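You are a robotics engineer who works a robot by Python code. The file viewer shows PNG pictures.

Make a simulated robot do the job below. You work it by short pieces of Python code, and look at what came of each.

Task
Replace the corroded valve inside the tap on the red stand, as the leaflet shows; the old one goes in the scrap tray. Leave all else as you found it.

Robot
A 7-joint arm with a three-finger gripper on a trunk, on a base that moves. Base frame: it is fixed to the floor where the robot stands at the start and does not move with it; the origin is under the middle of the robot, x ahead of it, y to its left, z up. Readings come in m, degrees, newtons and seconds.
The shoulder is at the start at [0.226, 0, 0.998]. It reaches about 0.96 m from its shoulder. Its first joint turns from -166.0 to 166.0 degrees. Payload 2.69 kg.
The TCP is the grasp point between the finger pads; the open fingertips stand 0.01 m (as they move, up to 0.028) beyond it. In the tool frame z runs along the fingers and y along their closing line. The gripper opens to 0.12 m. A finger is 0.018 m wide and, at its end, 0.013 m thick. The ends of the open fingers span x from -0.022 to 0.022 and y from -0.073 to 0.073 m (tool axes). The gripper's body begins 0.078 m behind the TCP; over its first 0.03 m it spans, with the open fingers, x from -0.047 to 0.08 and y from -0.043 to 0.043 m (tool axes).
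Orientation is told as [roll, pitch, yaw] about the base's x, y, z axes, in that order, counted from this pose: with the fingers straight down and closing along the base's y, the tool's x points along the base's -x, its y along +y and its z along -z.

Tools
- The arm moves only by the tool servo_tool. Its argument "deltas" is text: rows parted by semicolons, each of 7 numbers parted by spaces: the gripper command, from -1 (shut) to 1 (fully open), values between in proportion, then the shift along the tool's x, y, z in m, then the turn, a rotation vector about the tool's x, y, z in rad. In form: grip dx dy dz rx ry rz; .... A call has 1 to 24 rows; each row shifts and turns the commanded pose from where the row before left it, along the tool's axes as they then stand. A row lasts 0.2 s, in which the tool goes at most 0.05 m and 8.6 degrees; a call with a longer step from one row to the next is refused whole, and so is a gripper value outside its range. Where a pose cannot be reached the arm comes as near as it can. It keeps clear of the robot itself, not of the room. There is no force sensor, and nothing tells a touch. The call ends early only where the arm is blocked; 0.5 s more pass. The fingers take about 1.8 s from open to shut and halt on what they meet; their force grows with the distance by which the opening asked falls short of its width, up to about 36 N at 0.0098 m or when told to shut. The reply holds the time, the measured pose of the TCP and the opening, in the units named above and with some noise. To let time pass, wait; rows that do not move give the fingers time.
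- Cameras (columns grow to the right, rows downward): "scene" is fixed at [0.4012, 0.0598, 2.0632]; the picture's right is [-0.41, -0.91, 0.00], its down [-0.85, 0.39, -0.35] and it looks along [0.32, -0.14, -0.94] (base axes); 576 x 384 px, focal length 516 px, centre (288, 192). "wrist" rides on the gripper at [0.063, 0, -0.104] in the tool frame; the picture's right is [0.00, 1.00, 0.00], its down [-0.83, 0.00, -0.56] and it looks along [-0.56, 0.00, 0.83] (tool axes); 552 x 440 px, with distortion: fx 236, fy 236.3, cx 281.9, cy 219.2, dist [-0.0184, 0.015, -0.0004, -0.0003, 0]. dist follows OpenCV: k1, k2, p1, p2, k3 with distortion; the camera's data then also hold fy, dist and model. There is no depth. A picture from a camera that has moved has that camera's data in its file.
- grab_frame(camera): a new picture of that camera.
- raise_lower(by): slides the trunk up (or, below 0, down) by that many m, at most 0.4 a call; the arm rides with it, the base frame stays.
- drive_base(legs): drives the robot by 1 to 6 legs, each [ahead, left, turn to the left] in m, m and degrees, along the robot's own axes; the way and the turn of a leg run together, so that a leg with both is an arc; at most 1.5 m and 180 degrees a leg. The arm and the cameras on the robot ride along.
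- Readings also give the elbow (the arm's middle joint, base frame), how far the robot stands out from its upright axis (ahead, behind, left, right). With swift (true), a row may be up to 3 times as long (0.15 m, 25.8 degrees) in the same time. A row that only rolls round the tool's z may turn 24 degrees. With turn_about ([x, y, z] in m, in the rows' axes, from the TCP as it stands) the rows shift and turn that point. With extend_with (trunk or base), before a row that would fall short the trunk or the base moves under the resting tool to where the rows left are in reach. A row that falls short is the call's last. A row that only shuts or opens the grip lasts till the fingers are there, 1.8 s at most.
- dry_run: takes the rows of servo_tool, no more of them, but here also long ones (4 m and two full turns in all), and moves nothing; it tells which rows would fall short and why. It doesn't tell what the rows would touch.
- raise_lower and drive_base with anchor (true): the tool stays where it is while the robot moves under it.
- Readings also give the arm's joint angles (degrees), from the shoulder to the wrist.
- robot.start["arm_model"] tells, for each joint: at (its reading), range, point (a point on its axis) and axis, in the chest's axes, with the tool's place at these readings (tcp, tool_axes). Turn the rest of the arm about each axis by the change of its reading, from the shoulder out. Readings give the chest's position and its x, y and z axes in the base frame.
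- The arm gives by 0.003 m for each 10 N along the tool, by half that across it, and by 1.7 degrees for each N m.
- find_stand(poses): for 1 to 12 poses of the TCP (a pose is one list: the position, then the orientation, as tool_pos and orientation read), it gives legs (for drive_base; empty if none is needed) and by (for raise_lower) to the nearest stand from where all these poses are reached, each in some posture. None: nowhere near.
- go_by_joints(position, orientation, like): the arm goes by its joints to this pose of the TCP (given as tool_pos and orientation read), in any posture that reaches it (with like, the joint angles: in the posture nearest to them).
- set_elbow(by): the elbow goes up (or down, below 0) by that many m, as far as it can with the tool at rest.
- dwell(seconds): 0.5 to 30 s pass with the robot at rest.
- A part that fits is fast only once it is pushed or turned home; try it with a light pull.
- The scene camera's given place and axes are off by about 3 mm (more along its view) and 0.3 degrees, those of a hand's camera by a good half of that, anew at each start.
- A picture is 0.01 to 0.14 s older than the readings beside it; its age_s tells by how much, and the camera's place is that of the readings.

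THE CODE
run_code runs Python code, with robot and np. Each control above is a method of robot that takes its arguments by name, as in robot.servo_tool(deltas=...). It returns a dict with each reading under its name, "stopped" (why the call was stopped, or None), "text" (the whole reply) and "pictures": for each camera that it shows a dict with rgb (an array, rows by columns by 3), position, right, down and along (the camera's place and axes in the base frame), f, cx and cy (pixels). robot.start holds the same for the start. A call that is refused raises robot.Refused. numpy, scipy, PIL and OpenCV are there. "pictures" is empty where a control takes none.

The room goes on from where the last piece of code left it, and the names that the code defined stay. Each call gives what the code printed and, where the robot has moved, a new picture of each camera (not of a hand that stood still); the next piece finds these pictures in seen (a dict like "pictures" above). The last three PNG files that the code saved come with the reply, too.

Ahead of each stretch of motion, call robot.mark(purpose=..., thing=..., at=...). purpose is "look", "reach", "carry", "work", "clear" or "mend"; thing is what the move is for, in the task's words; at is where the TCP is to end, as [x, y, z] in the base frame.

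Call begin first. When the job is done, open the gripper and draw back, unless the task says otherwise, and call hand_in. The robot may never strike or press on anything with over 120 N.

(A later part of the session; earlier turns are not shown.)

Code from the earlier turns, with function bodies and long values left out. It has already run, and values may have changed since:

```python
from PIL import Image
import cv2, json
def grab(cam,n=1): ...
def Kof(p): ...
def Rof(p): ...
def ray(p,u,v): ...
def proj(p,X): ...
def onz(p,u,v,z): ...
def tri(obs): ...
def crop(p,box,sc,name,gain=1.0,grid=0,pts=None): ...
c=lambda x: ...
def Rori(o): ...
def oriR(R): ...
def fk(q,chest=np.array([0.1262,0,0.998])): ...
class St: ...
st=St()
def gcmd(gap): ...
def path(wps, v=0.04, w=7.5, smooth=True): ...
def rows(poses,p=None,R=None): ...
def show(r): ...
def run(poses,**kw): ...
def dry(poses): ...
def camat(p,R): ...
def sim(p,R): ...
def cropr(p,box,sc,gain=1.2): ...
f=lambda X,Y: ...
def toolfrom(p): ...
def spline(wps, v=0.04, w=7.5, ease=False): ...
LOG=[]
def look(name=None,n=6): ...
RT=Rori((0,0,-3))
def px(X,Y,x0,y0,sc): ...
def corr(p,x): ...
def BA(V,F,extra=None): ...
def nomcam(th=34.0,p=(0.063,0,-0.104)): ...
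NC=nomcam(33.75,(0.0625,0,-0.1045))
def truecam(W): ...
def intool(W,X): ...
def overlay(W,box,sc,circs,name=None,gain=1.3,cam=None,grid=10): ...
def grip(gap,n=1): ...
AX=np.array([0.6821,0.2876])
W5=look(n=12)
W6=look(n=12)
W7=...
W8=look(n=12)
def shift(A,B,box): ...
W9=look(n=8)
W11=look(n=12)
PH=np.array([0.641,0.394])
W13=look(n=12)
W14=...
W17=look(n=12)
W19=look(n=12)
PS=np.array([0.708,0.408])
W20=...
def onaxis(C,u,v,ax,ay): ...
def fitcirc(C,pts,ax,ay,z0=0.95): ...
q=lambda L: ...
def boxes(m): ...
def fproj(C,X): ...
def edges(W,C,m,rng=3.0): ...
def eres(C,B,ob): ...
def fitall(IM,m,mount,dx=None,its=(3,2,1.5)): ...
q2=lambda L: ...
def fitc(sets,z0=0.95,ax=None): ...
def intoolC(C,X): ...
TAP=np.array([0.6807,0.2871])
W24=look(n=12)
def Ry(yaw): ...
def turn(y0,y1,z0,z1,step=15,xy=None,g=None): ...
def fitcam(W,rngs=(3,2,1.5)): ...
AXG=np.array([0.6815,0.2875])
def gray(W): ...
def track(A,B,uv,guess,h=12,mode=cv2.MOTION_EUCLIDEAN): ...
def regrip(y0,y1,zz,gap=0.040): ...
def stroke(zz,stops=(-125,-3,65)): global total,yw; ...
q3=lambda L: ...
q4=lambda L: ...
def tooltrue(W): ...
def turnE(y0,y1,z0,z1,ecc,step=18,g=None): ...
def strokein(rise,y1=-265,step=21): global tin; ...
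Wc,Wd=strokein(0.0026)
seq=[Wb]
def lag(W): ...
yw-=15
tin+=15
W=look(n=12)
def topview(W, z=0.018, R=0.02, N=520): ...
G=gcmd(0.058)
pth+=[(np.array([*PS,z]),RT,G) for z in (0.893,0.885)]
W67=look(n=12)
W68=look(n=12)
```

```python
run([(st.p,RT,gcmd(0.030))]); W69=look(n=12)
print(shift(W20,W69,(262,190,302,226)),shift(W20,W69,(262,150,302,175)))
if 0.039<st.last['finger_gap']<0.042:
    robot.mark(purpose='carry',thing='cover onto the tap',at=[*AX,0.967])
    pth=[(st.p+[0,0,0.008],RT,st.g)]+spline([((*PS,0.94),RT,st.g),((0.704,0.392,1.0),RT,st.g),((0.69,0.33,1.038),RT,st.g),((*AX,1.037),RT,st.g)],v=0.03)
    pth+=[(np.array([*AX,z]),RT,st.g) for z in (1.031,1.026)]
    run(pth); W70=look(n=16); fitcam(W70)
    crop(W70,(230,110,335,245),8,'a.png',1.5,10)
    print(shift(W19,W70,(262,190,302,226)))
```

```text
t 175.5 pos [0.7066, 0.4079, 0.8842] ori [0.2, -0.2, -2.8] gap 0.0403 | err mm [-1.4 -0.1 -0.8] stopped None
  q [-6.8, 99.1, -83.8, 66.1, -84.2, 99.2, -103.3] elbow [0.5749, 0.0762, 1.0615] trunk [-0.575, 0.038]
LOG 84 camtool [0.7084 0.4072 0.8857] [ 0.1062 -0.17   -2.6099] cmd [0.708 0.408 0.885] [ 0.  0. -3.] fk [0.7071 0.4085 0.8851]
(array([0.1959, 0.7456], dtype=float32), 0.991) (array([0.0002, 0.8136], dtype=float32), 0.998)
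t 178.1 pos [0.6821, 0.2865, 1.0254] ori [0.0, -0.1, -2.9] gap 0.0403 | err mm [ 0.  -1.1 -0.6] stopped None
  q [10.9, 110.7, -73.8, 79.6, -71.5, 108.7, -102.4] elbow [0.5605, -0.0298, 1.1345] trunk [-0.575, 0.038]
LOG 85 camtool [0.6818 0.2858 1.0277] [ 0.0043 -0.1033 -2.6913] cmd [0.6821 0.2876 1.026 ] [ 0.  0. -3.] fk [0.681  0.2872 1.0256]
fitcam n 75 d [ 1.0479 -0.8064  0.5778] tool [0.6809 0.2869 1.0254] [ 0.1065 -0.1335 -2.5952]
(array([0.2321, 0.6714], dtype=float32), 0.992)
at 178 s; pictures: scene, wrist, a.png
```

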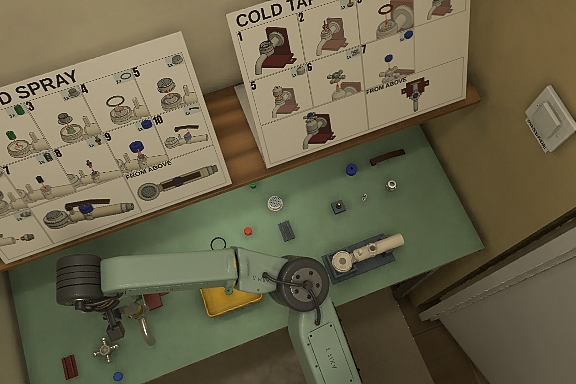

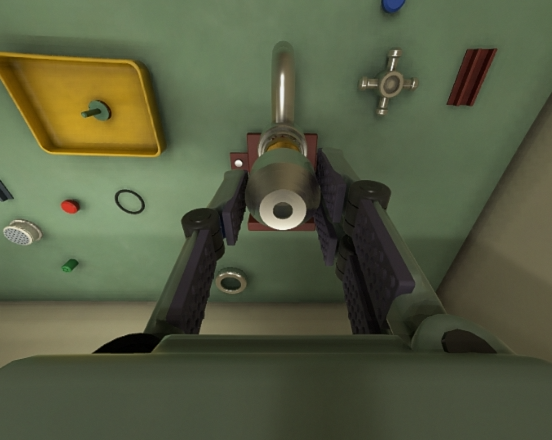

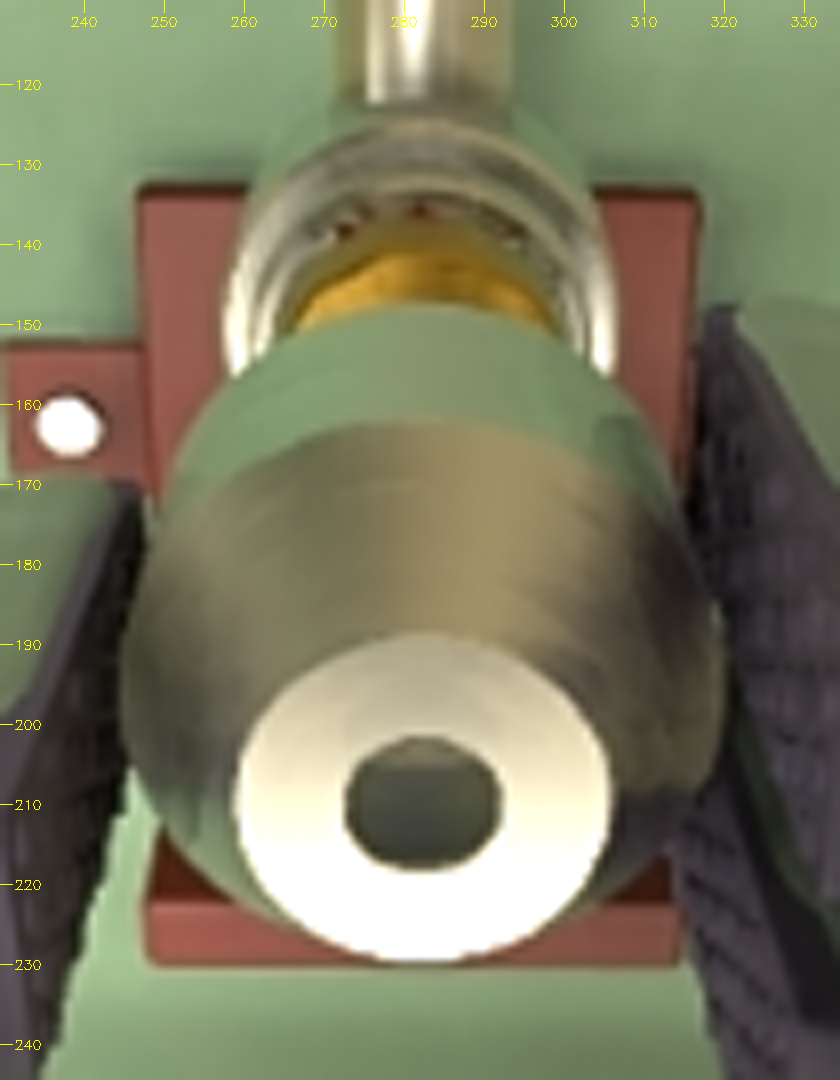

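```python
CT=np.array([0.00085,0.0003,0.0])
AXS=np.array([0.6823,0.2875])
run(path([((*AXS,0.990),RT,st.g)],v=0.009)); W71=look(n=12); fitcam(W71)
b=W71['tp']+W71['tR']@CT; print(b, b[:2]-TAP)
crop(W71,(230,120,335,245),7,'a.png',1.5,10)
if np.linalg.norm(b[:2]-TAP)<0.0008:
    run([(np.array([*AXS,z]),RT,st.g) for z in (0.987,0.984,0.980,0.976,0.973,0.970,0.9675)]); W72=look(n=12); fitcam(W72)
    Image.fromarray(np.hstack([crop(W,(230,125,335,245),7,'tmp.jpg',1.5,10) for W in (W17,W72)])).save('b.png')
    print(shift(W70,W72,(262,188,302,200)))
print(intoolC(W17['C'],[*TAP,0.935]))
```

```text
t 179.4 pos [0.6828, 0.2863, 0.989] ori [0.1, -0.1, -2.9] gap 0.0403 | err mm [ 0.5 -1.2 -1. ] stopped None
  q [12.2, 107.9, -75.5, 83.5, -73.3, 105.7, -101.2] elbow [0.5644, -0.0398, 1.1169] trunk [-0.575, 0.038]
LOG 86 camtool [0.6833 0.2868 0.9908] [ 0.024  -0.1775 -2.5353] cmd [0.6823 0.2875 0.99  ] [ 0.  0. -3.] fk [0.6824 0.2873 0.9898]
fitcam n 81 d [ 0.1068 -0.6014 -0.0412] tool [0.6821 0.2869 0.9891] [ 0.1194 -0.2009 -2.5441]
[0.6813 0.2872 0.9891] [0.0006 0.0001]
t 181.0 pos [0.6829, 0.2862, 0.969] ori [0.1, 0.0, -2.9] gap 0.0403 | err mm [ 0.6 -1.3  1.5] stopped None
  q [12.8, 106.3, -76.6, 85.6, -74.3, 104.0, -100.5] elbow [0.5695, -0.0433, 1.105] trunk [-0.575, 0.038]
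LOG 87 camtool [0.6826 0.2864 0.9695] [ 0.0939 -0.2275 -2.6301] cmd [0.6823 0.2875 0.9675] [ 0.  0. -3.] fk [0.68   0.2878 0.9691]
fitcam n 76 d [ 0.3253 -0.4796 -0.548 ] tool [0.6812 0.2866 0.9682] [ 0.1342 -0.2269 -2.5498]
(array([-0.0042, -0.6228], dtype=float32), 0.798)
[0.0014 0.0002 0.0332]
at 181 s; pictures: scene, wrist, a.png, b.png
```

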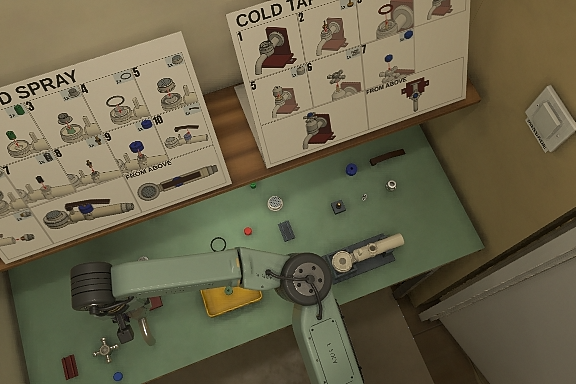

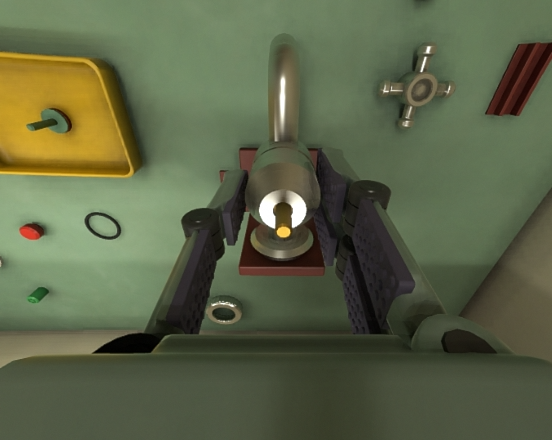

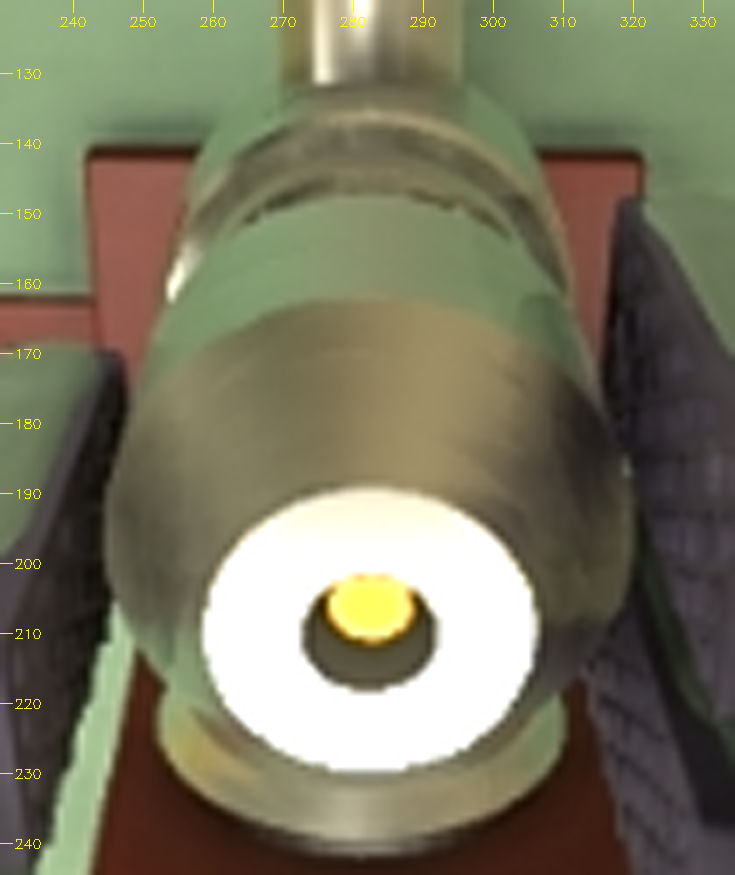

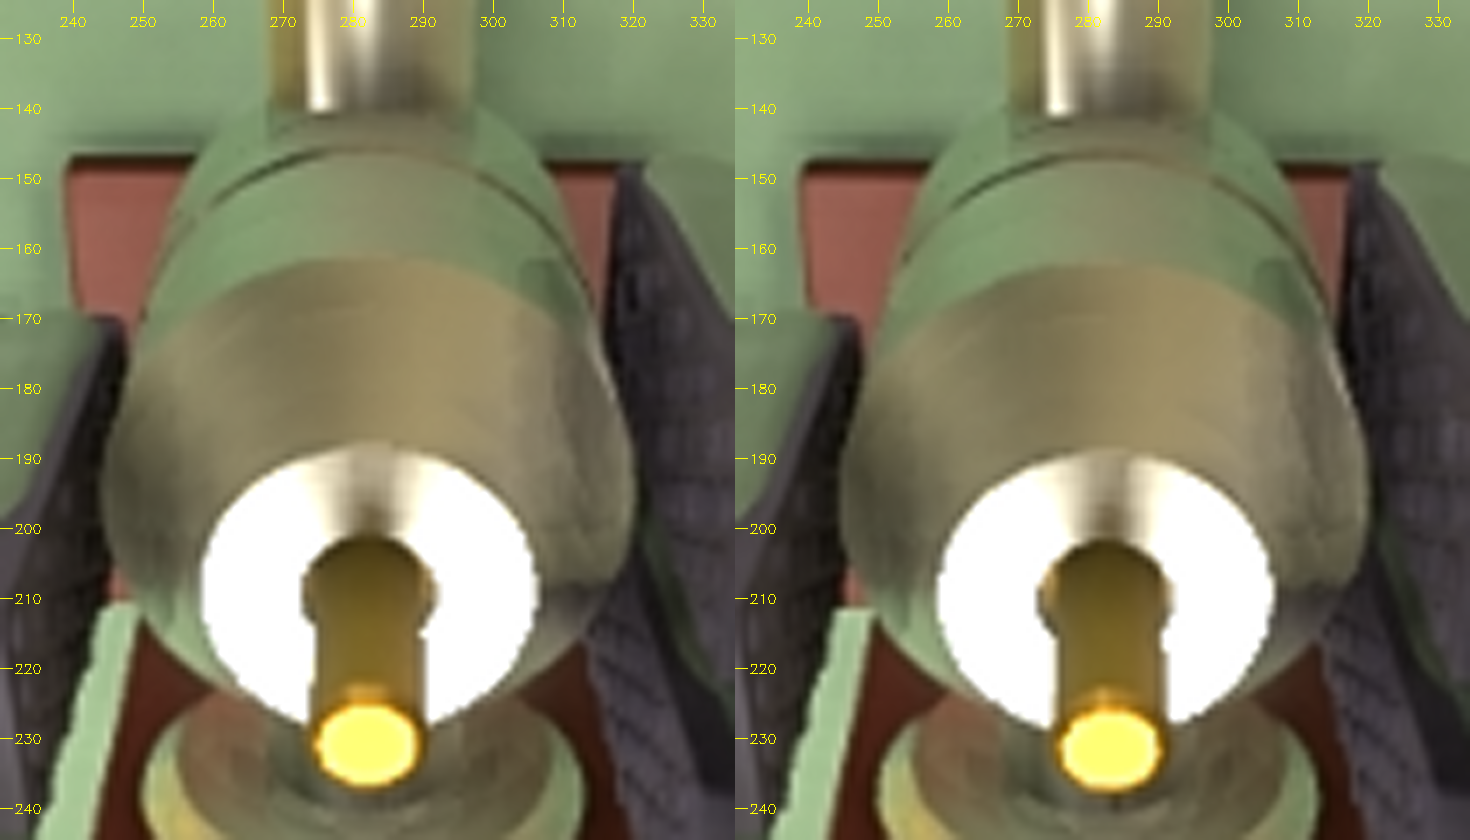

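```python
robot.mark(purpose='work',thing='cover of the tap',at=[*AXS,0.968])
run([(np.array([*AXS,z]),RT,st.g) for z in (0.9645,0.962)]); W73=look(n=12); fitcam(W73)
print('cover top',shift(W72,W73,(258,186,275,226)),'spindle',shift(W72,W73,(272,221,294,240)),'rest',shift(W72,W73,(480,40,548,118)))
Image.fromarray(np.hstack([crop(W,(230,125,335,245),7,'tmp.jpg',1.5,10) for W in (W72,W73)])).save('b.png')
```

```text
t 181.5 pos [0.6828, 0.2864, 0.9691] ori [0.2, -0.2, -2.9] gap 0.0403 | err mm [ 0.5 -1.1  7.1] stopped None
  q [12.8, 106.2, -76.6, 85.7, -74.5, 103.8, -100.4] elbow [0.5679, -0.0431, 1.107] trunk [-0.575, 0.038]
LOG 88 camtool [0.6815 0.2879 0.971 ] [ 0.2742 -0.3125 -2.6097] cmd [0.6823 0.2875 0.962 ] [ 0.  0. -3.] fk [0.6802 0.2885 0.9685]
fitcam n 73 d [-0.8718 -0.3348  1.2388] tool [0.6812 0.2868 0.9684] [ 0.2526 -0.3353 -2.5002]
cover top (array([-0.0035,  0.0857], dtype=float32), 0.995) spindle (array([-0.5143,  0.1237], dtype=float32), 0.988) rest (array([-0.9168, -0.253 ], dtype=float32), 0.998)
at 182 s; pictures: scene, wrist, b.png
```

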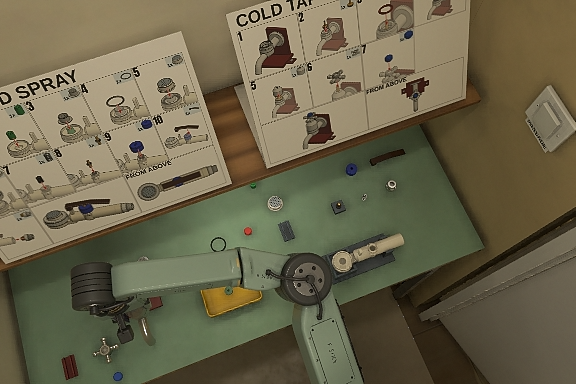

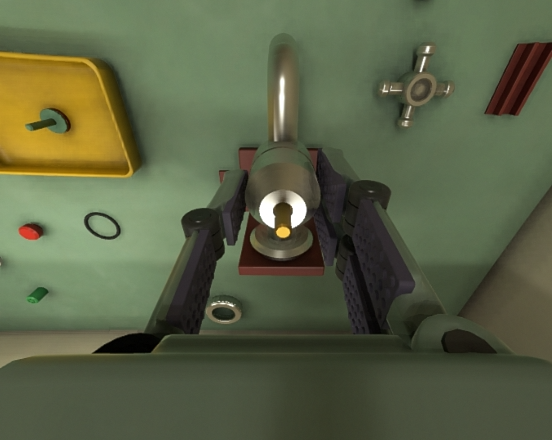

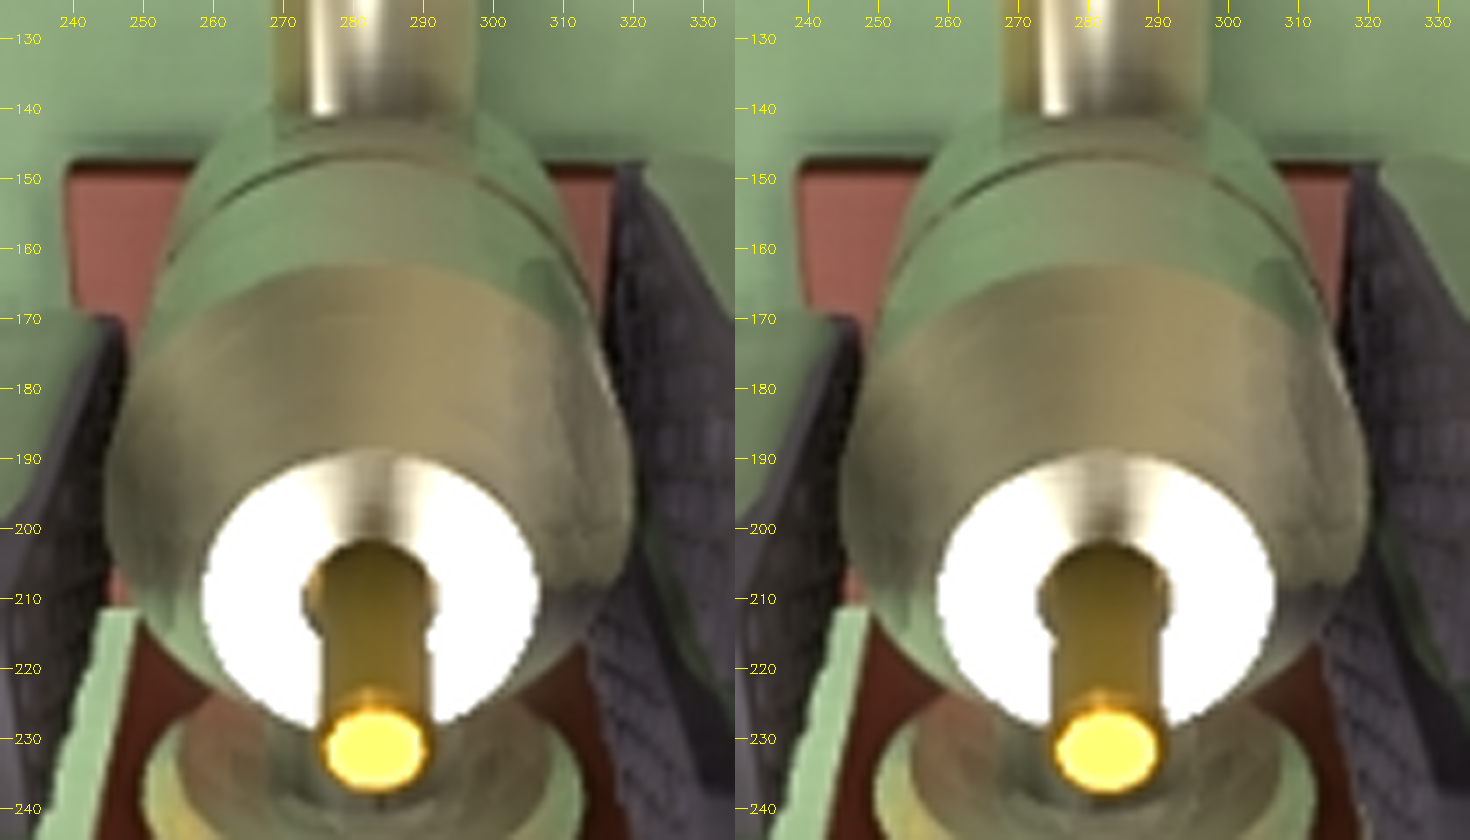

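```python
run([(np.array([*AXS,z]),RT,st.g) for z in (0.966,0.969,0.9707)]); W74=look(n=12); fitcam(W74)
print('cover top',shift(W73,W74,(258,186,275,226)),'spindle',shift(W73,W74,(272,221,294,240)),'rest',shift(W73,W74,(480,40,548,118)))
```

```text
t 182.3 pos [0.6829, 0.2864, 0.9691] ori [0.2, -0.1, -2.9] gap 0.0403 | err mm [ 0.6 -1.1 -1.6] stopped None
  q [12.9, 106.3, -76.5, 85.7, -74.3, 103.9, -100.5] elbow [0.5679, -0.0431, 1.107] trunk [-0.575, 0.038]
LOG 89 camtool [0.6827 0.2874 0.9701] [ 0.2163 -0.1884 -2.5626] cmd [0.6823 0.2875 0.9707] [ 0.  0. -3.] fk [0.6804 0.2881 0.9692]
fitcam n 75 d [-0.3737 -0.8648 -0.0166] tool [0.6813 0.2869 0.9683] [ 0.258  -0.205  -2.5221]
cover top (array([ 0.0258, -0.0099], dtype=float32), 0.999) spindle (array([-0.0492, -0.1362], dtype=float32), 0.998) rest (array([-0.187 ,  0.2082], dtype=float32), 0.999)
at 182 s; pictures: scene, wrist
```

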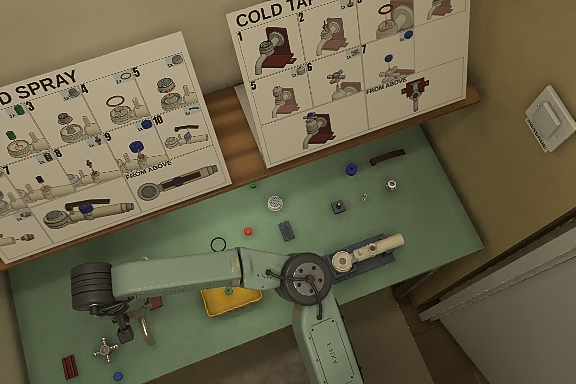

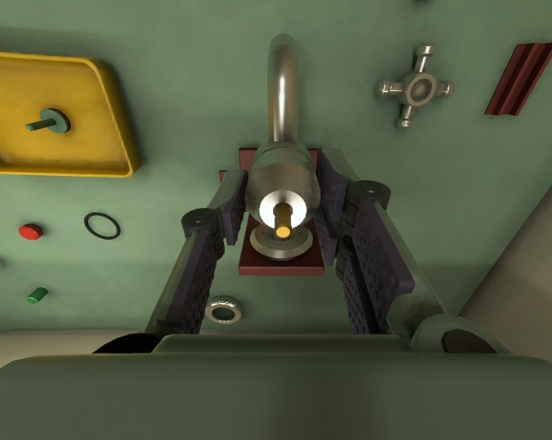

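```python
for nm,W in (('W11',W11),('W13',W13),('W14',W14)): print(nm,tooltrue(W)[0])
robot.mark(purpose='clear',thing='cover of the tap',at=[*AXS,1.022])
run([(np.array([*AXS,0.969]),RT,st.g),(np.array([*AXS,0.969]),RT,gcmd(0.056))])
robot.mark(purpose='reach',thing='cross handle',at=[*PH,0.88])
G=gcmd(0.074)
pth=spline([((*AXS,1.005),RT,gcmd(0.06)),((0.679,0.299,1.028),RT,G),((0.655,0.368,1.01),RT,G),((*PH,0.94),RT,G),((*PH,0.9),RT,G)],v=0.03)
pth+=[(np.array([*PH,z]),RT,G) for z in (0.888,0.8803)]
for p_,R_,g_ in pth[:6]: print(p_)
run(pth); W75=look(n=12); fitcam(W75)
Image.fromarray(np.hstack([crop(W,(220,130,345,245),6,'tmp.jpg',1.3,10) for W in (W14,W75)])).save('b.png')
print(shift(W14,W75,(262,184,302,224)),shift(W14,W75,(268,142,296,165)))
```

```text
W11 [0.6814 0.2872 1.0001]
W13 [0.6811 0.2872 1.0278]
W14 [0.6412 0.3925 0.8771]
t 183.0 pos [0.6831, 0.2862, 0.9691] ori [0.1, -0.2, -2.9] gap 0.0565 | err mm [ 0.8 -1.3  0.1] stopped None
  q [12.9, 106.3, -76.5, 85.7, -74.3, 103.9, -100.4] elbow [0.5679, -0.0431, 1.107] trunk [-0.575, 0.038]
[0.6823 0.2875 0.9976]
[0.6804 0.2944 1.0246]
[0.6723 0.3202 1.0255]
[0.6633 0.3466 1.0192]
[0.6538 0.3706 1.0077]
[0.6465 0.3844 0.984 ]
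t 185.7 pos [0.6404, 0.3927, 0.8782] ori [0.0, 0.0, -2.9] gap 0.0744 | err mm [-0.6 -1.3 -2.1] stopped None
  q [-0.7, 101.1, -85.1, 83.9, -79.4, 96.0, -91.5] elbow [0.5784, 0.0387, 1.0683] trunk [-0.575, 0.038]
LOG 90 camtool [0.6414 0.3929 0.8795] [ 0.0318 -0.0542 -2.5698] cmd [0.641  0.394  0.8803] [ 0.  0. -3.] fk [0.639  0.3936 0.8793]
fitcam n 59 d [-0.4489 -0.74   -0.51  ] tool [0.6399 0.3924 0.8781] [ 0.0972 -0.0734 -2.5385]
(array([0.9718, 0.8412], dtype=float32), 0.978) (array([1.3265, 1.8432], dtype=float32), 0.974)
at 186 s; pictures: scene, wrist, b.png
```

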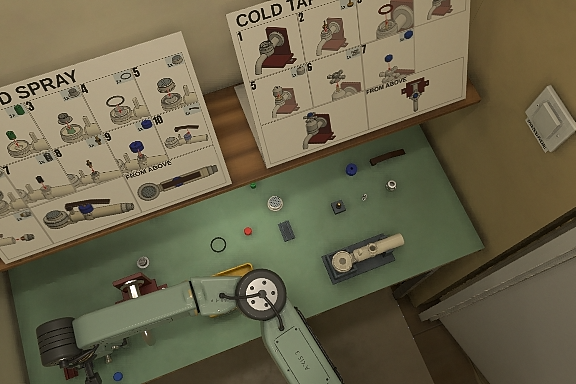

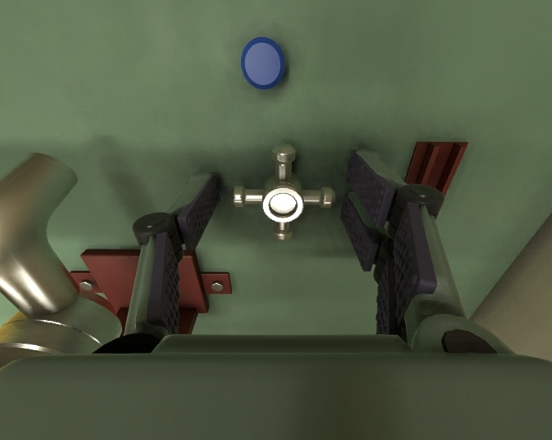

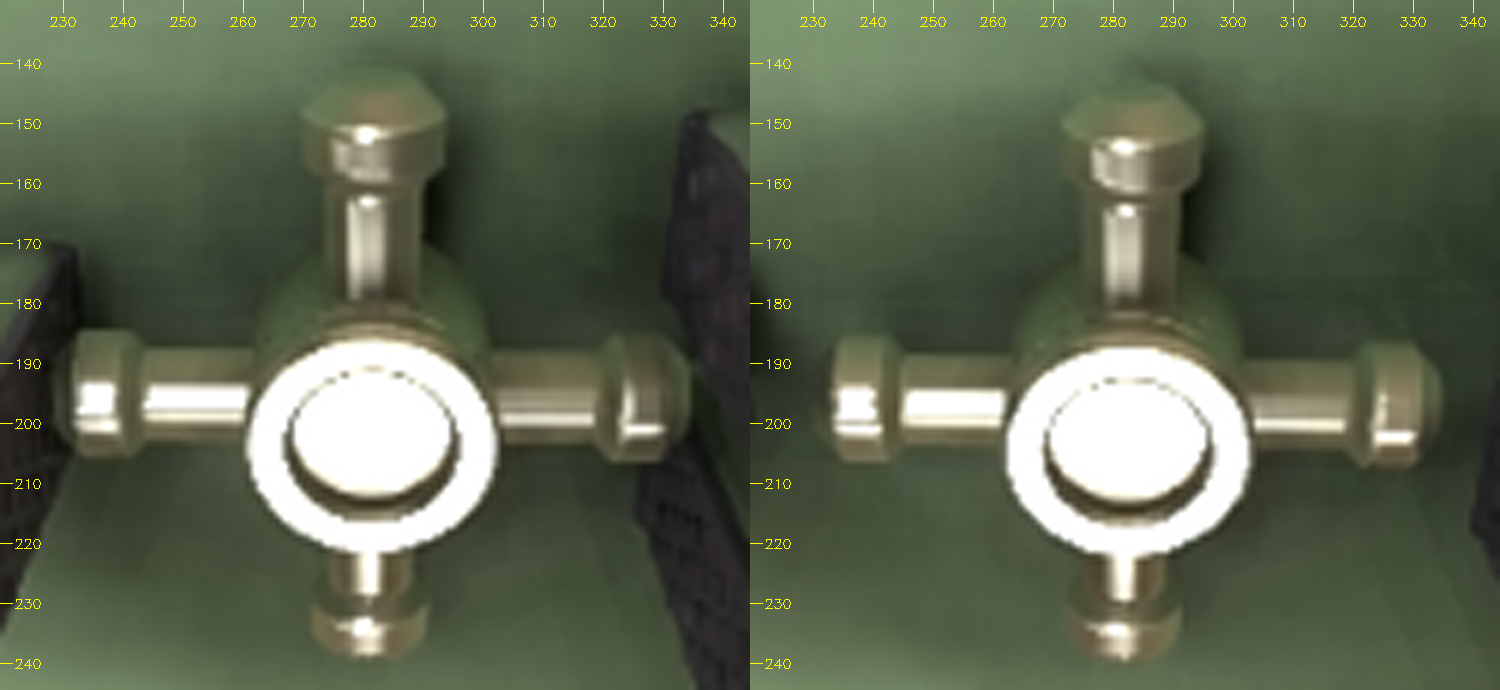

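```python
p_=np.array([0.642,0.3945,0.8807])
run([(p_,RT,st.g),(p_,RT,gcmd(0.049))]); W76=look(n=12); fitcam(W76)
print(shift(W14,W76,(262,184,302,224)),shift(W14,W76,(268,142,296,165)))
if 0.056<st.last['finger_gap']<0.060:
    robot.mark(purpose='carry',thing='cross handle onto the spindle',at=[*AX,1.002])
    pth=[(st.p+[0,0,0.008],RT,st.g)]+spline([((*PH,0.94),RT,st.g),((0.646,0.382,1.0),RT,st.g),((0.668,0.328,1.034),RT,st.g),((*AX,1.032),RT,st.g)],v=0.03)
    pth+=[(np.array([*AX,z]),RT,st.g) for z in (1.026,1.022)]
    run(pth); W77=look(n=16); fitcam(W77)
    Image.fromarray(np.hstack([crop(W,(220,120,345,245),6,'tmp.jpg',1.3,10) for W in (W13,W77)])).save('b.png')
    print(shift(W13,W77,(262,184,302,224)),shift(W13,W77,(270,146,294,168)),shift(W13,W77,(232,186,260,206)),shift(W13,W77,(303,186,332,206)))
```

```text
t 186.7 pos [0.6411, 0.3946, 0.8803] ori [0.0, 0.0, -2.9] gap 0.0577 | err mm [-0.9  0.1 -0.4] stopped None
  q [-0.9, 101.1, -85.1, 83.6, -79.4, 96.0, -91.7] elbow [0.5785, 0.0379, 1.0725] trunk [-0.575, 0.038]
LOG 91 camtool [0.6409 0.3934 0.881 ] [-0.0812 -0.0846 -2.6223] cmd [0.642  0.3945 0.8807] [ 0.  0. -3.] fk [0.6394 0.3949 0.8796]
fitcam n 62 d [0.2676 0.0582 0.41  ] tool [0.6405 0.3936 0.8793] [ 0.0696 -0.1104 -2.6201]
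(array([ 0.0025, -1.3444], dtype=float32), 0.975) (array([ 0.2473, -0.2532], dtype=float32), 0.98)
t 189.4 pos [0.6802, 0.2868, 1.0218] ori [0.0, 0.0, -2.8] gap 0.0577 | err mm [-1.9 -0.8 -0.2] stopped None
  q [11.2, 110.5, -74.0, 80.4, -71.4, 108.3, -102.1] elbow [0.5611, -0.0319, 1.1325] trunk [-0.575, 0.038]
LOG 92 camtool [0.6797 0.286  1.0226] [-0.0628  0.0375 -2.6369] cmd [0.6821 0.2876 1.022 ] [ 0.  0. -3.] fk [0.6781 0.2873 1.0217]
fitcam n 98 d [0.3966 0.374  0.6647] tool [0.6797 0.2864 1.0209] [ 0.0464 -0.002  -2.5621]
(array([-0.0029, -1.3773], dtype=float32), 0.944) (array([ 0.2764, -0.2514], dtype=float32), 0.87) (array([ 0.8454, -1.3024], dtype=float32), 0.972) (array([-0.6675, -1.0945], dtype=float32), 0.966)
at 189 s; pictures: scene, wrist, b.png
```

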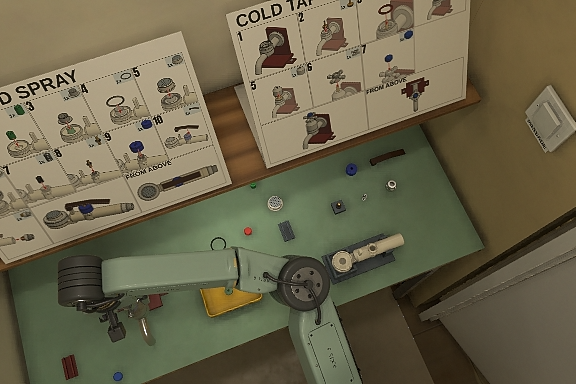

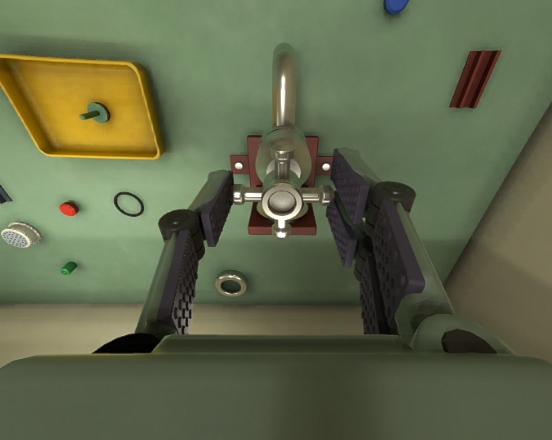

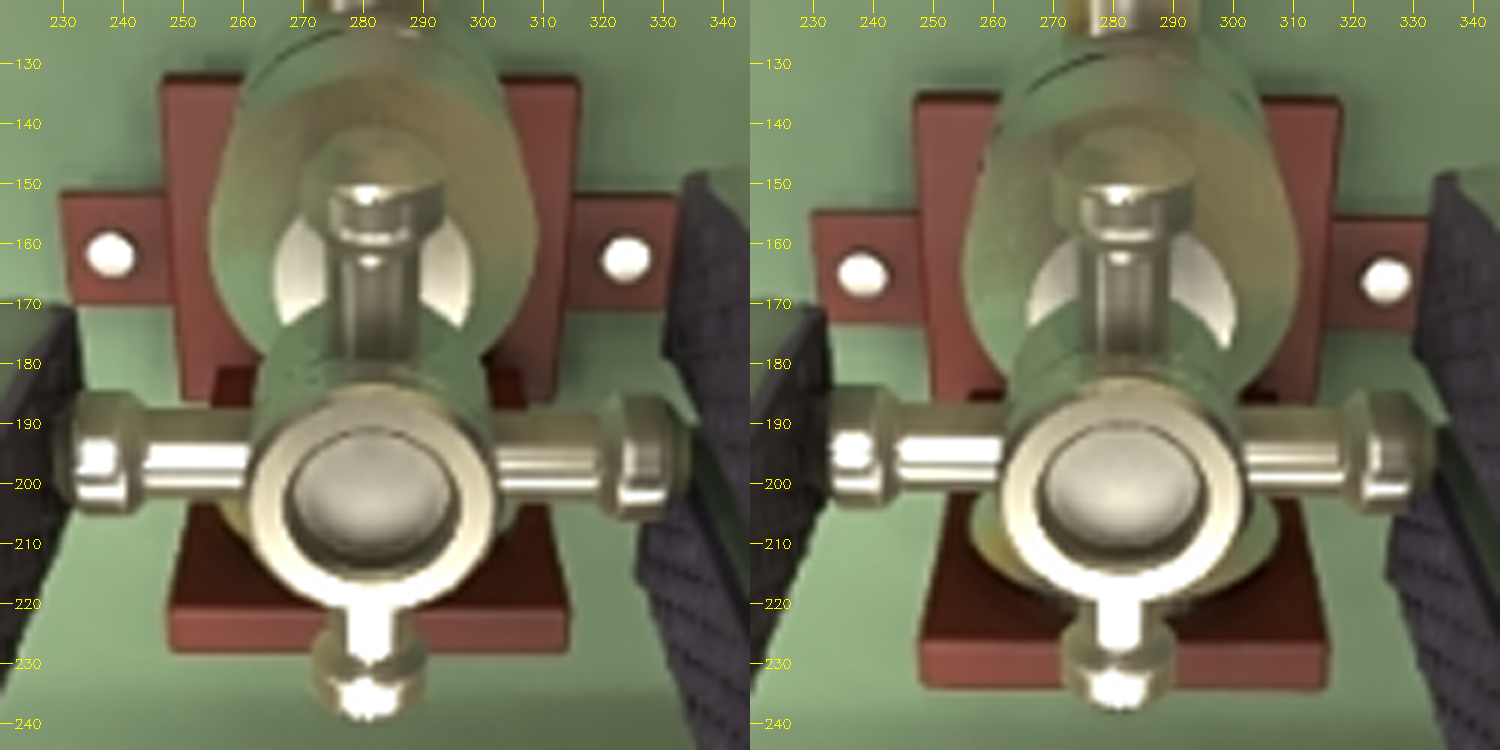

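```python
HT=np.array([0.0001,-0.0003,0.0282])
AXH=np.array([0.6829,0.2884])
run([(np.array([*AXH,z]),RT,st.g) for z in (1.021,1.0198)]); W78=look(n=12); fitcam(W78)
b=W78['tp']+W78['tR']@HT; print(b,b[:2]-TAP)
if np.linalg.norm(b[:2]-TAP)<0.0007:
    run([(np.array([*AXH,z]),RT,st.g) for z in (1.018,1.016,1.013,1.010,1.007)]); W79=look(n=12); fitcam(W79)
    b=W79['tp']+W79['tR']@HT; print(b,b[:2]-TAP,shift(W77,W79,(262,184,302,224)),shift(W77,W79,(270,146,294,168)))
crop(LOG[-1],(220,120,345,245),7,'a.png',1.3,10)
```

```text
t 190.1 pos [0.6832, 0.2879, 1.0183] ori [0.0, 0.1, -2.9] gap 0.0577 | err mm [ 0.3 -0.5 -1.5] stopped None
  q [10.9, 110.3, -74.3, 79.9, -71.7, 108.1, -102.3] elbow [0.5612, -0.0278, 1.1327] trunk [-0.575, 0.038]
LOG 93 camtool [0.6844 0.2878 1.0198] [ 0.0055 -0.1239 -2.6059] cmd [0.6829 0.2884 1.0198] [ 0.  0. -3.] fk [0.6809 0.2888 1.0194]
fitcam n 96 d [-0.5872 -1.2973 -0.9989] tool [0.682  0.2873 1.0185] [ 0.1075 -0.1278 -2.5636]
[0.682  0.287  0.9903] [ 0.0013 -0.0001]
at 190 s; pictures: scene, wrist, a.png
```

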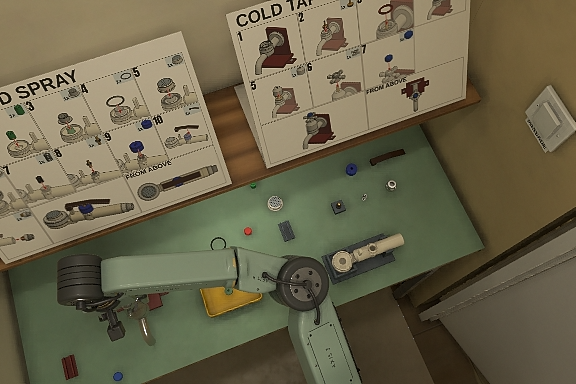

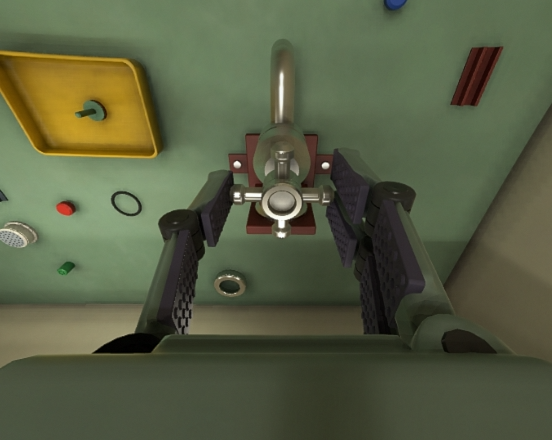

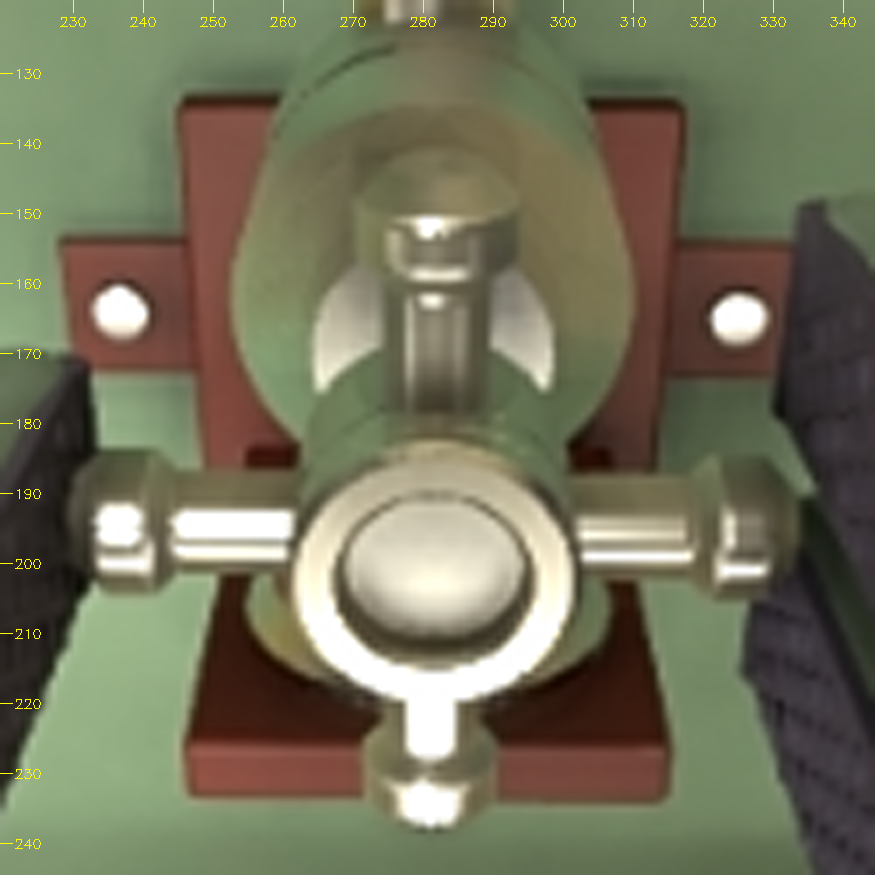

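```python
AXH=np.array([0.6817,0.2883])
run([(np.array([*AXH,z]),RT,st.g) for z in (1.0198,1.0185,1.017,1.0155)]); W79=look(n=12); fitcam(W79)
b=W79['tp']+W79['tR']@HT; print(b,b[:2]-TAP,shift(W77,W79,(262,184,302,224)),shift(W77,W79,(270,146,294,168)))
crop(LOG[-1],(220,120,345,245),7,'a.png',1.3,10)
```

```text
t 191.2 pos [0.68, 0.2879, 1.0146] ori [0.0, 0.0, -2.9] gap 0.0577 | err mm [-1.7 -0.4 -0.9] stopped None
  q [11.2, 109.9, -74.4, 80.8, -71.8, 107.7, -101.9] elbow [0.558, -0.0319, 1.1282] trunk [-0.575, 0.038]
LOG 94 camtool [0.6817 0.287  1.0155] [-0.1163 -0.1084 -2.5931] cmd [0.6817 0.2883 1.0155] [ 0.  0. -3.] fk [0.6793 0.2887 1.0145]
fitcam n 100 d [ 0.2947 -0.3434 -0.1952] tool [0.6807 0.2874 1.0141] [ 0.039  -0.1144 -2.5936]
[0.6806 0.2871 0.9859] [-0.0001 -0.    ] (array([-0.0209,  0.0851], dtype=float32), 0.975) (array([0.0135, 0.0853], dtype=float32), 0.858)
at 191 s; pictures: scene, wrist, a.png
```

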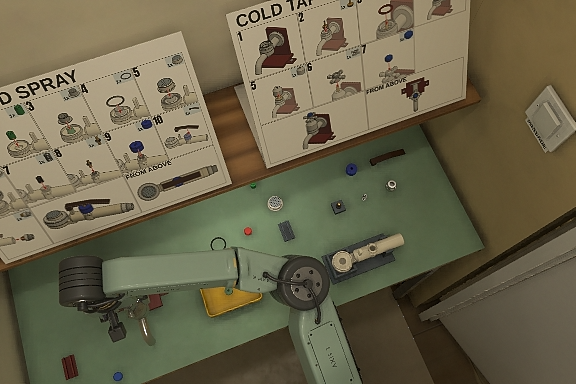

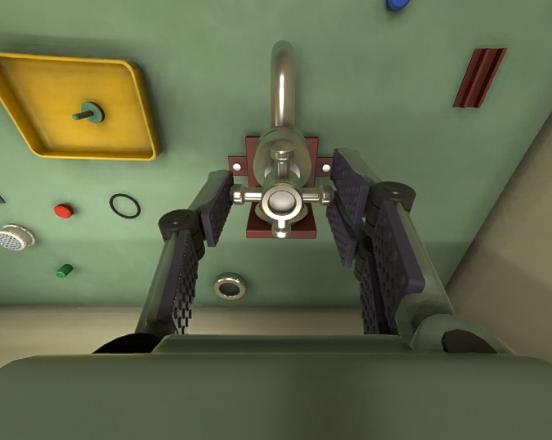

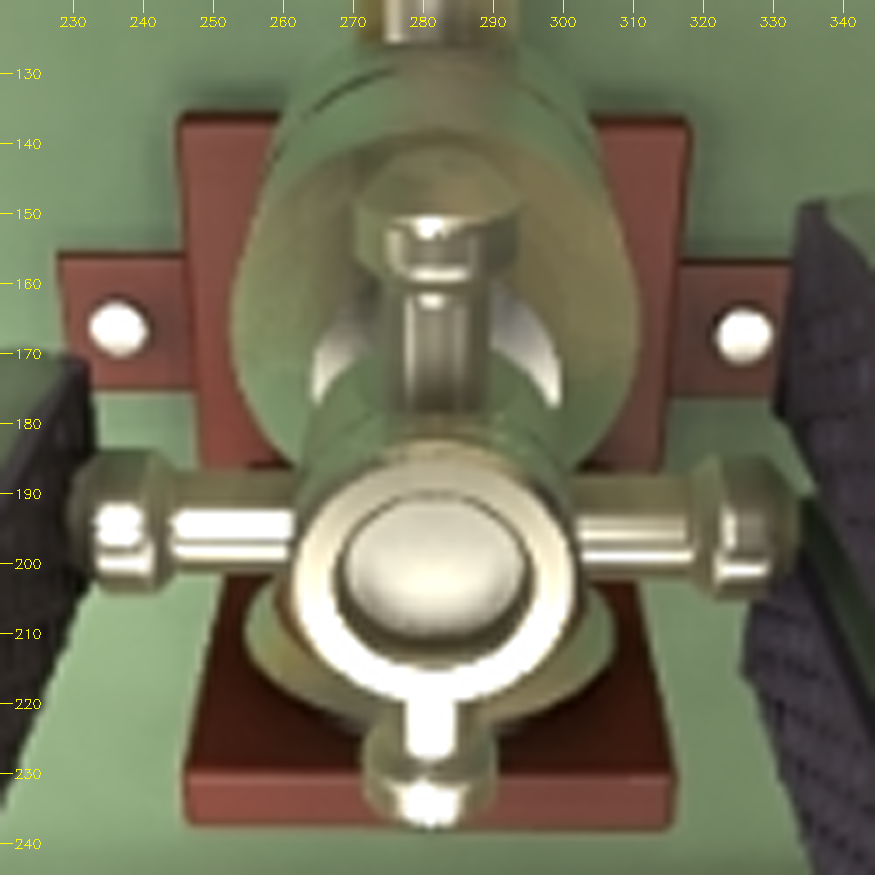

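```python
robot.mark(purpose='work',thing='cross handle of the tap',at=[*AXH,1.003])
run([(np.array([*AXH,z]),RT,st.g) for z in (1.012,1.0085,1.005,1.002,0.999,0.997)]); W80=look(n=12); fitcam(W80)
b=W80['tp']+W80['tR']@HT; print(b,b[:2]-TAP,shift(W77,W80,(262,184,302,224)),shift(W77,W80,(270,146,294,168)),shift(W77,W80,(232,186,260,206)),shift(W77,W80,(303,186,332,206)))
Image.fromarray(np.hstack([crop(W,(225,120,340,255),7,'tmp.jpg',1.3,10) for W in (W11,W80)])).save('b.png')
```

```text
t 192.5 pos [0.6802, 0.2868, 1.0034] ori [0.2, -0.2, -2.8] gap 0.0577 | err mm [-1.5 -1.5  6.4] stopped None
  q [11.7, 109.0, -74.9, 82.4, -72.5, 106.6, -101.4] elbow [0.564, -0.0383, 1.1241] trunk [-0.575, 0.038]
LOG 95 camtool [0.6812 0.2882 1.0045] [ 0.1575 -0.2596 -2.6101] cmd [0.6817 0.2883 0.997 ] [ 0.  0. -3.] fk [0.6786 0.2886 1.0031]
fitcam n 98 d [-0.734  -0.1405  0.0655] tool [0.6805 0.2874 1.003 ] [ 0.2142 -0.2823 -2.5214]
[0.6805 0.2872 0.9748] [-0.0002  0.0001] (array([-0.0175,  0.0756], dtype=float32), 0.929) (array([0.0943, 0.0775], dtype=float32), 0.696) (array([-0.1115, -0.0409], dtype=float32), 0.962) (array([-0.0928, -0.1899], dtype=float32), 0.956)
at 193 s; pictures: scene, wrist, b.png
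```

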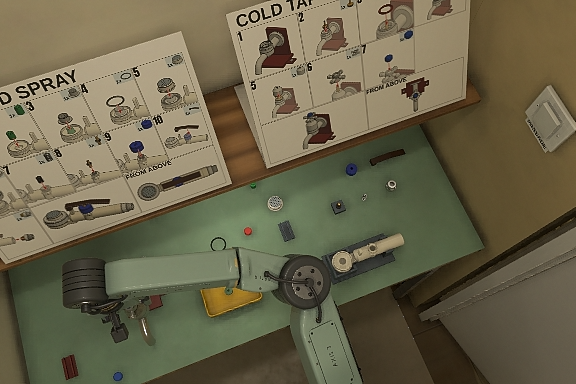

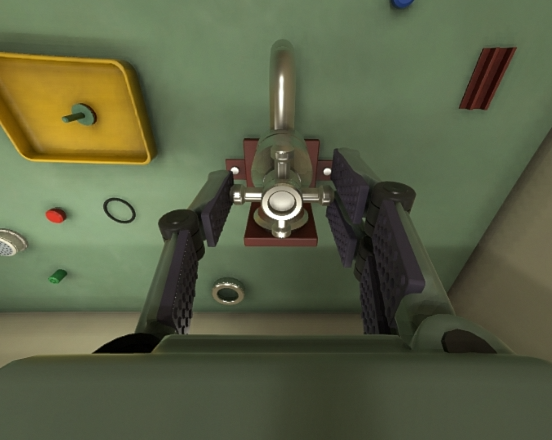

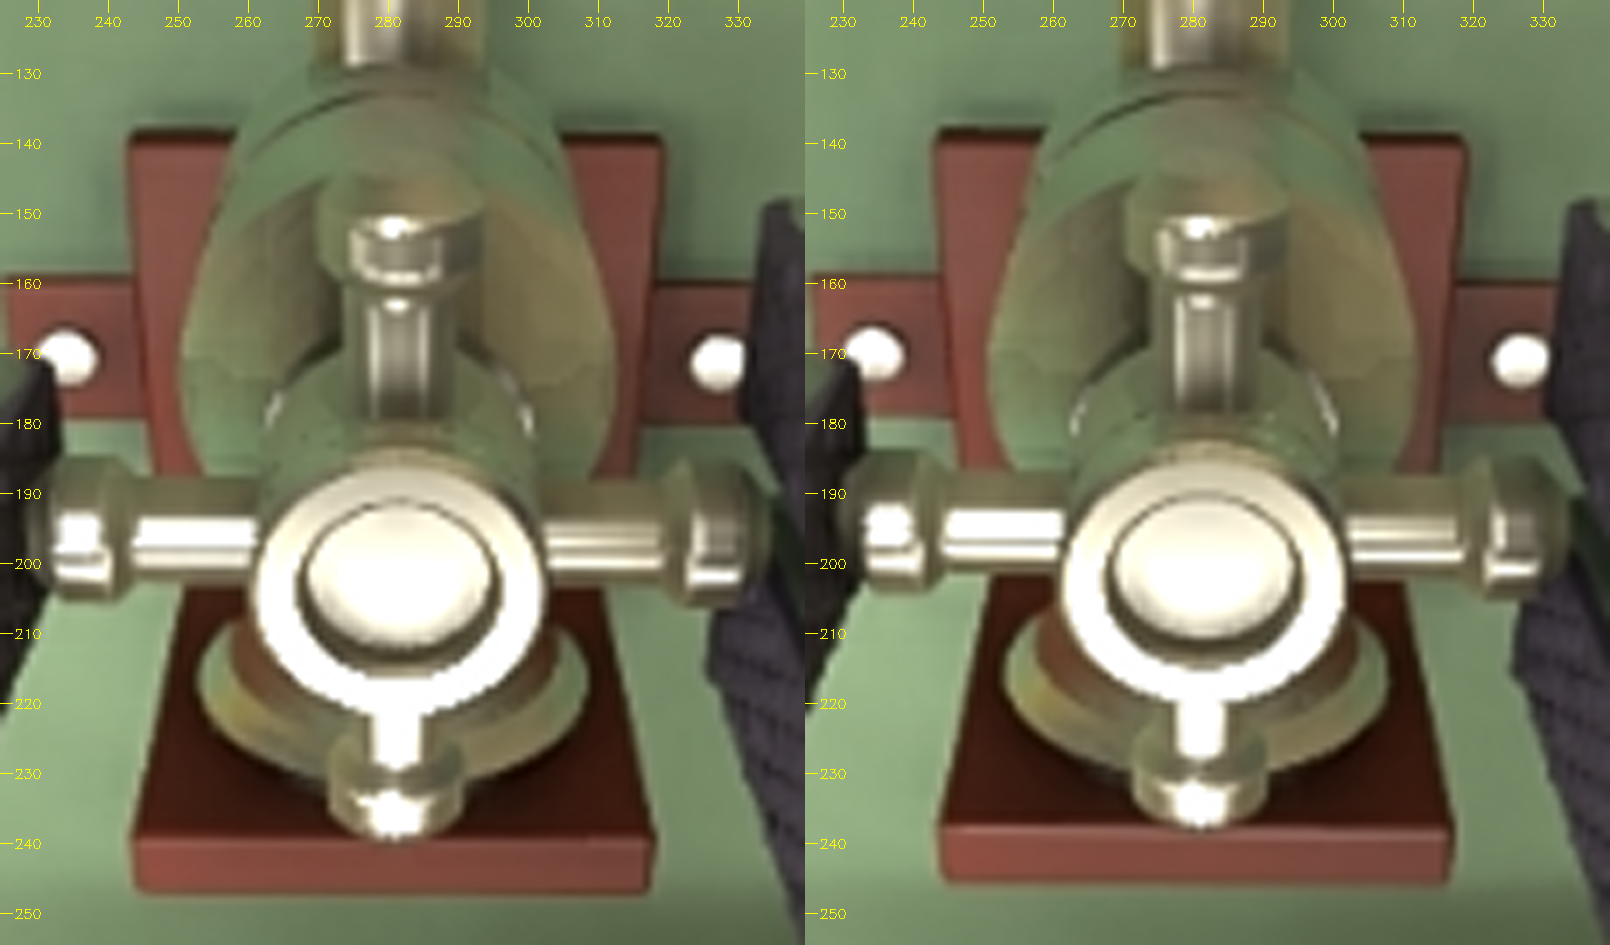

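```python
run([(np.array([*AXH,z]),RT,st.g) for z in (1.001,1.004,1.006)]); W81=look(n=12); fitcam(W81)
print('handle',shift(W80,W81,(262,184,302,224)),'stand',shift(W80,W81,(240,232,270,250)),'rest',shift(W80,W81,(455,42,522,115)))
```

```text
t 193.3 pos [0.6803, 0.2869, 1.0035] ori [-0.1, -0.1, -2.7] gap 0.0577 | err mm [-1.4 -1.4 -2.5] stopped None
  q [11.7, 109.1, -74.9, 82.3, -72.4, 106.7, -101.4] elbow [0.564, -0.0383, 1.1241] trunk [-0.575, 0.038]
LOG 96 camtool [0.6811 0.2868 1.0041] [ 0.0104 -0.2478 -2.5692] cmd [0.6817 0.2883 1.006 ] [ 0.  0. -3.] fk [0.6805 0.2891 1.0026]
fitcam n 100 d [ 0.6423  0.0507 -0.2398] tool [0.6804 0.2874 1.0029] [ 0.1268 -0.261  -2.518 ]
handle (array([-0.0234,  0.015 ], dtype=float32), 0.999) stand (array([0.0716, 0.1033], dtype=float32), 0.996) rest (array([0.3763, 0.3142], dtype=float32), 0.997)
at 193 s; pictures: scene, wrist
```

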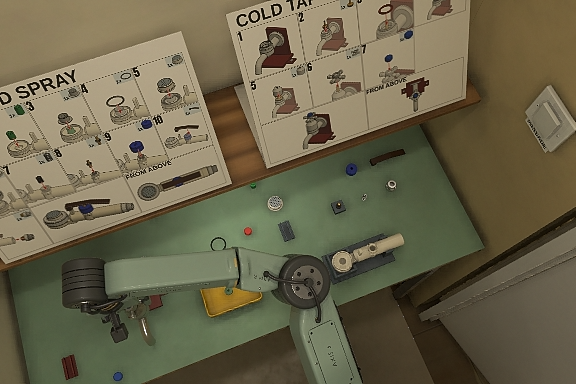

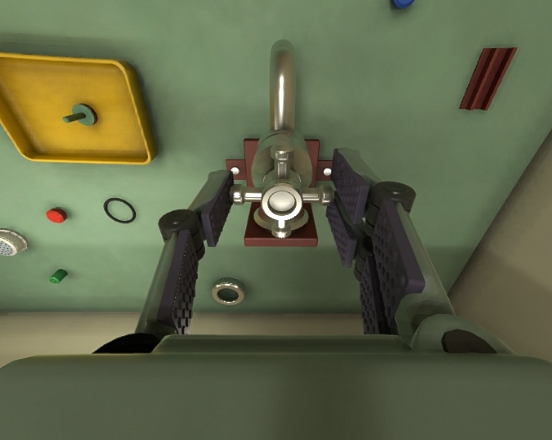

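```python
ims=[crop(W,(222,140,342,260),4,'t.png',1.2,20) for W in (W5,W6,W7,W8,W9,W81)]
Image.fromarray(np.vstack([np.hstack(ims[:3]),np.hstack(ims[3:])])).save('refs.png')
Sn=grab('scene',4)
crop(Sn,(0,0,576,384),2,'scene_now.png')
import os; os.remove('t.png')
```

```text
at 193 s; pictures: refs.png, scene_now.png
```

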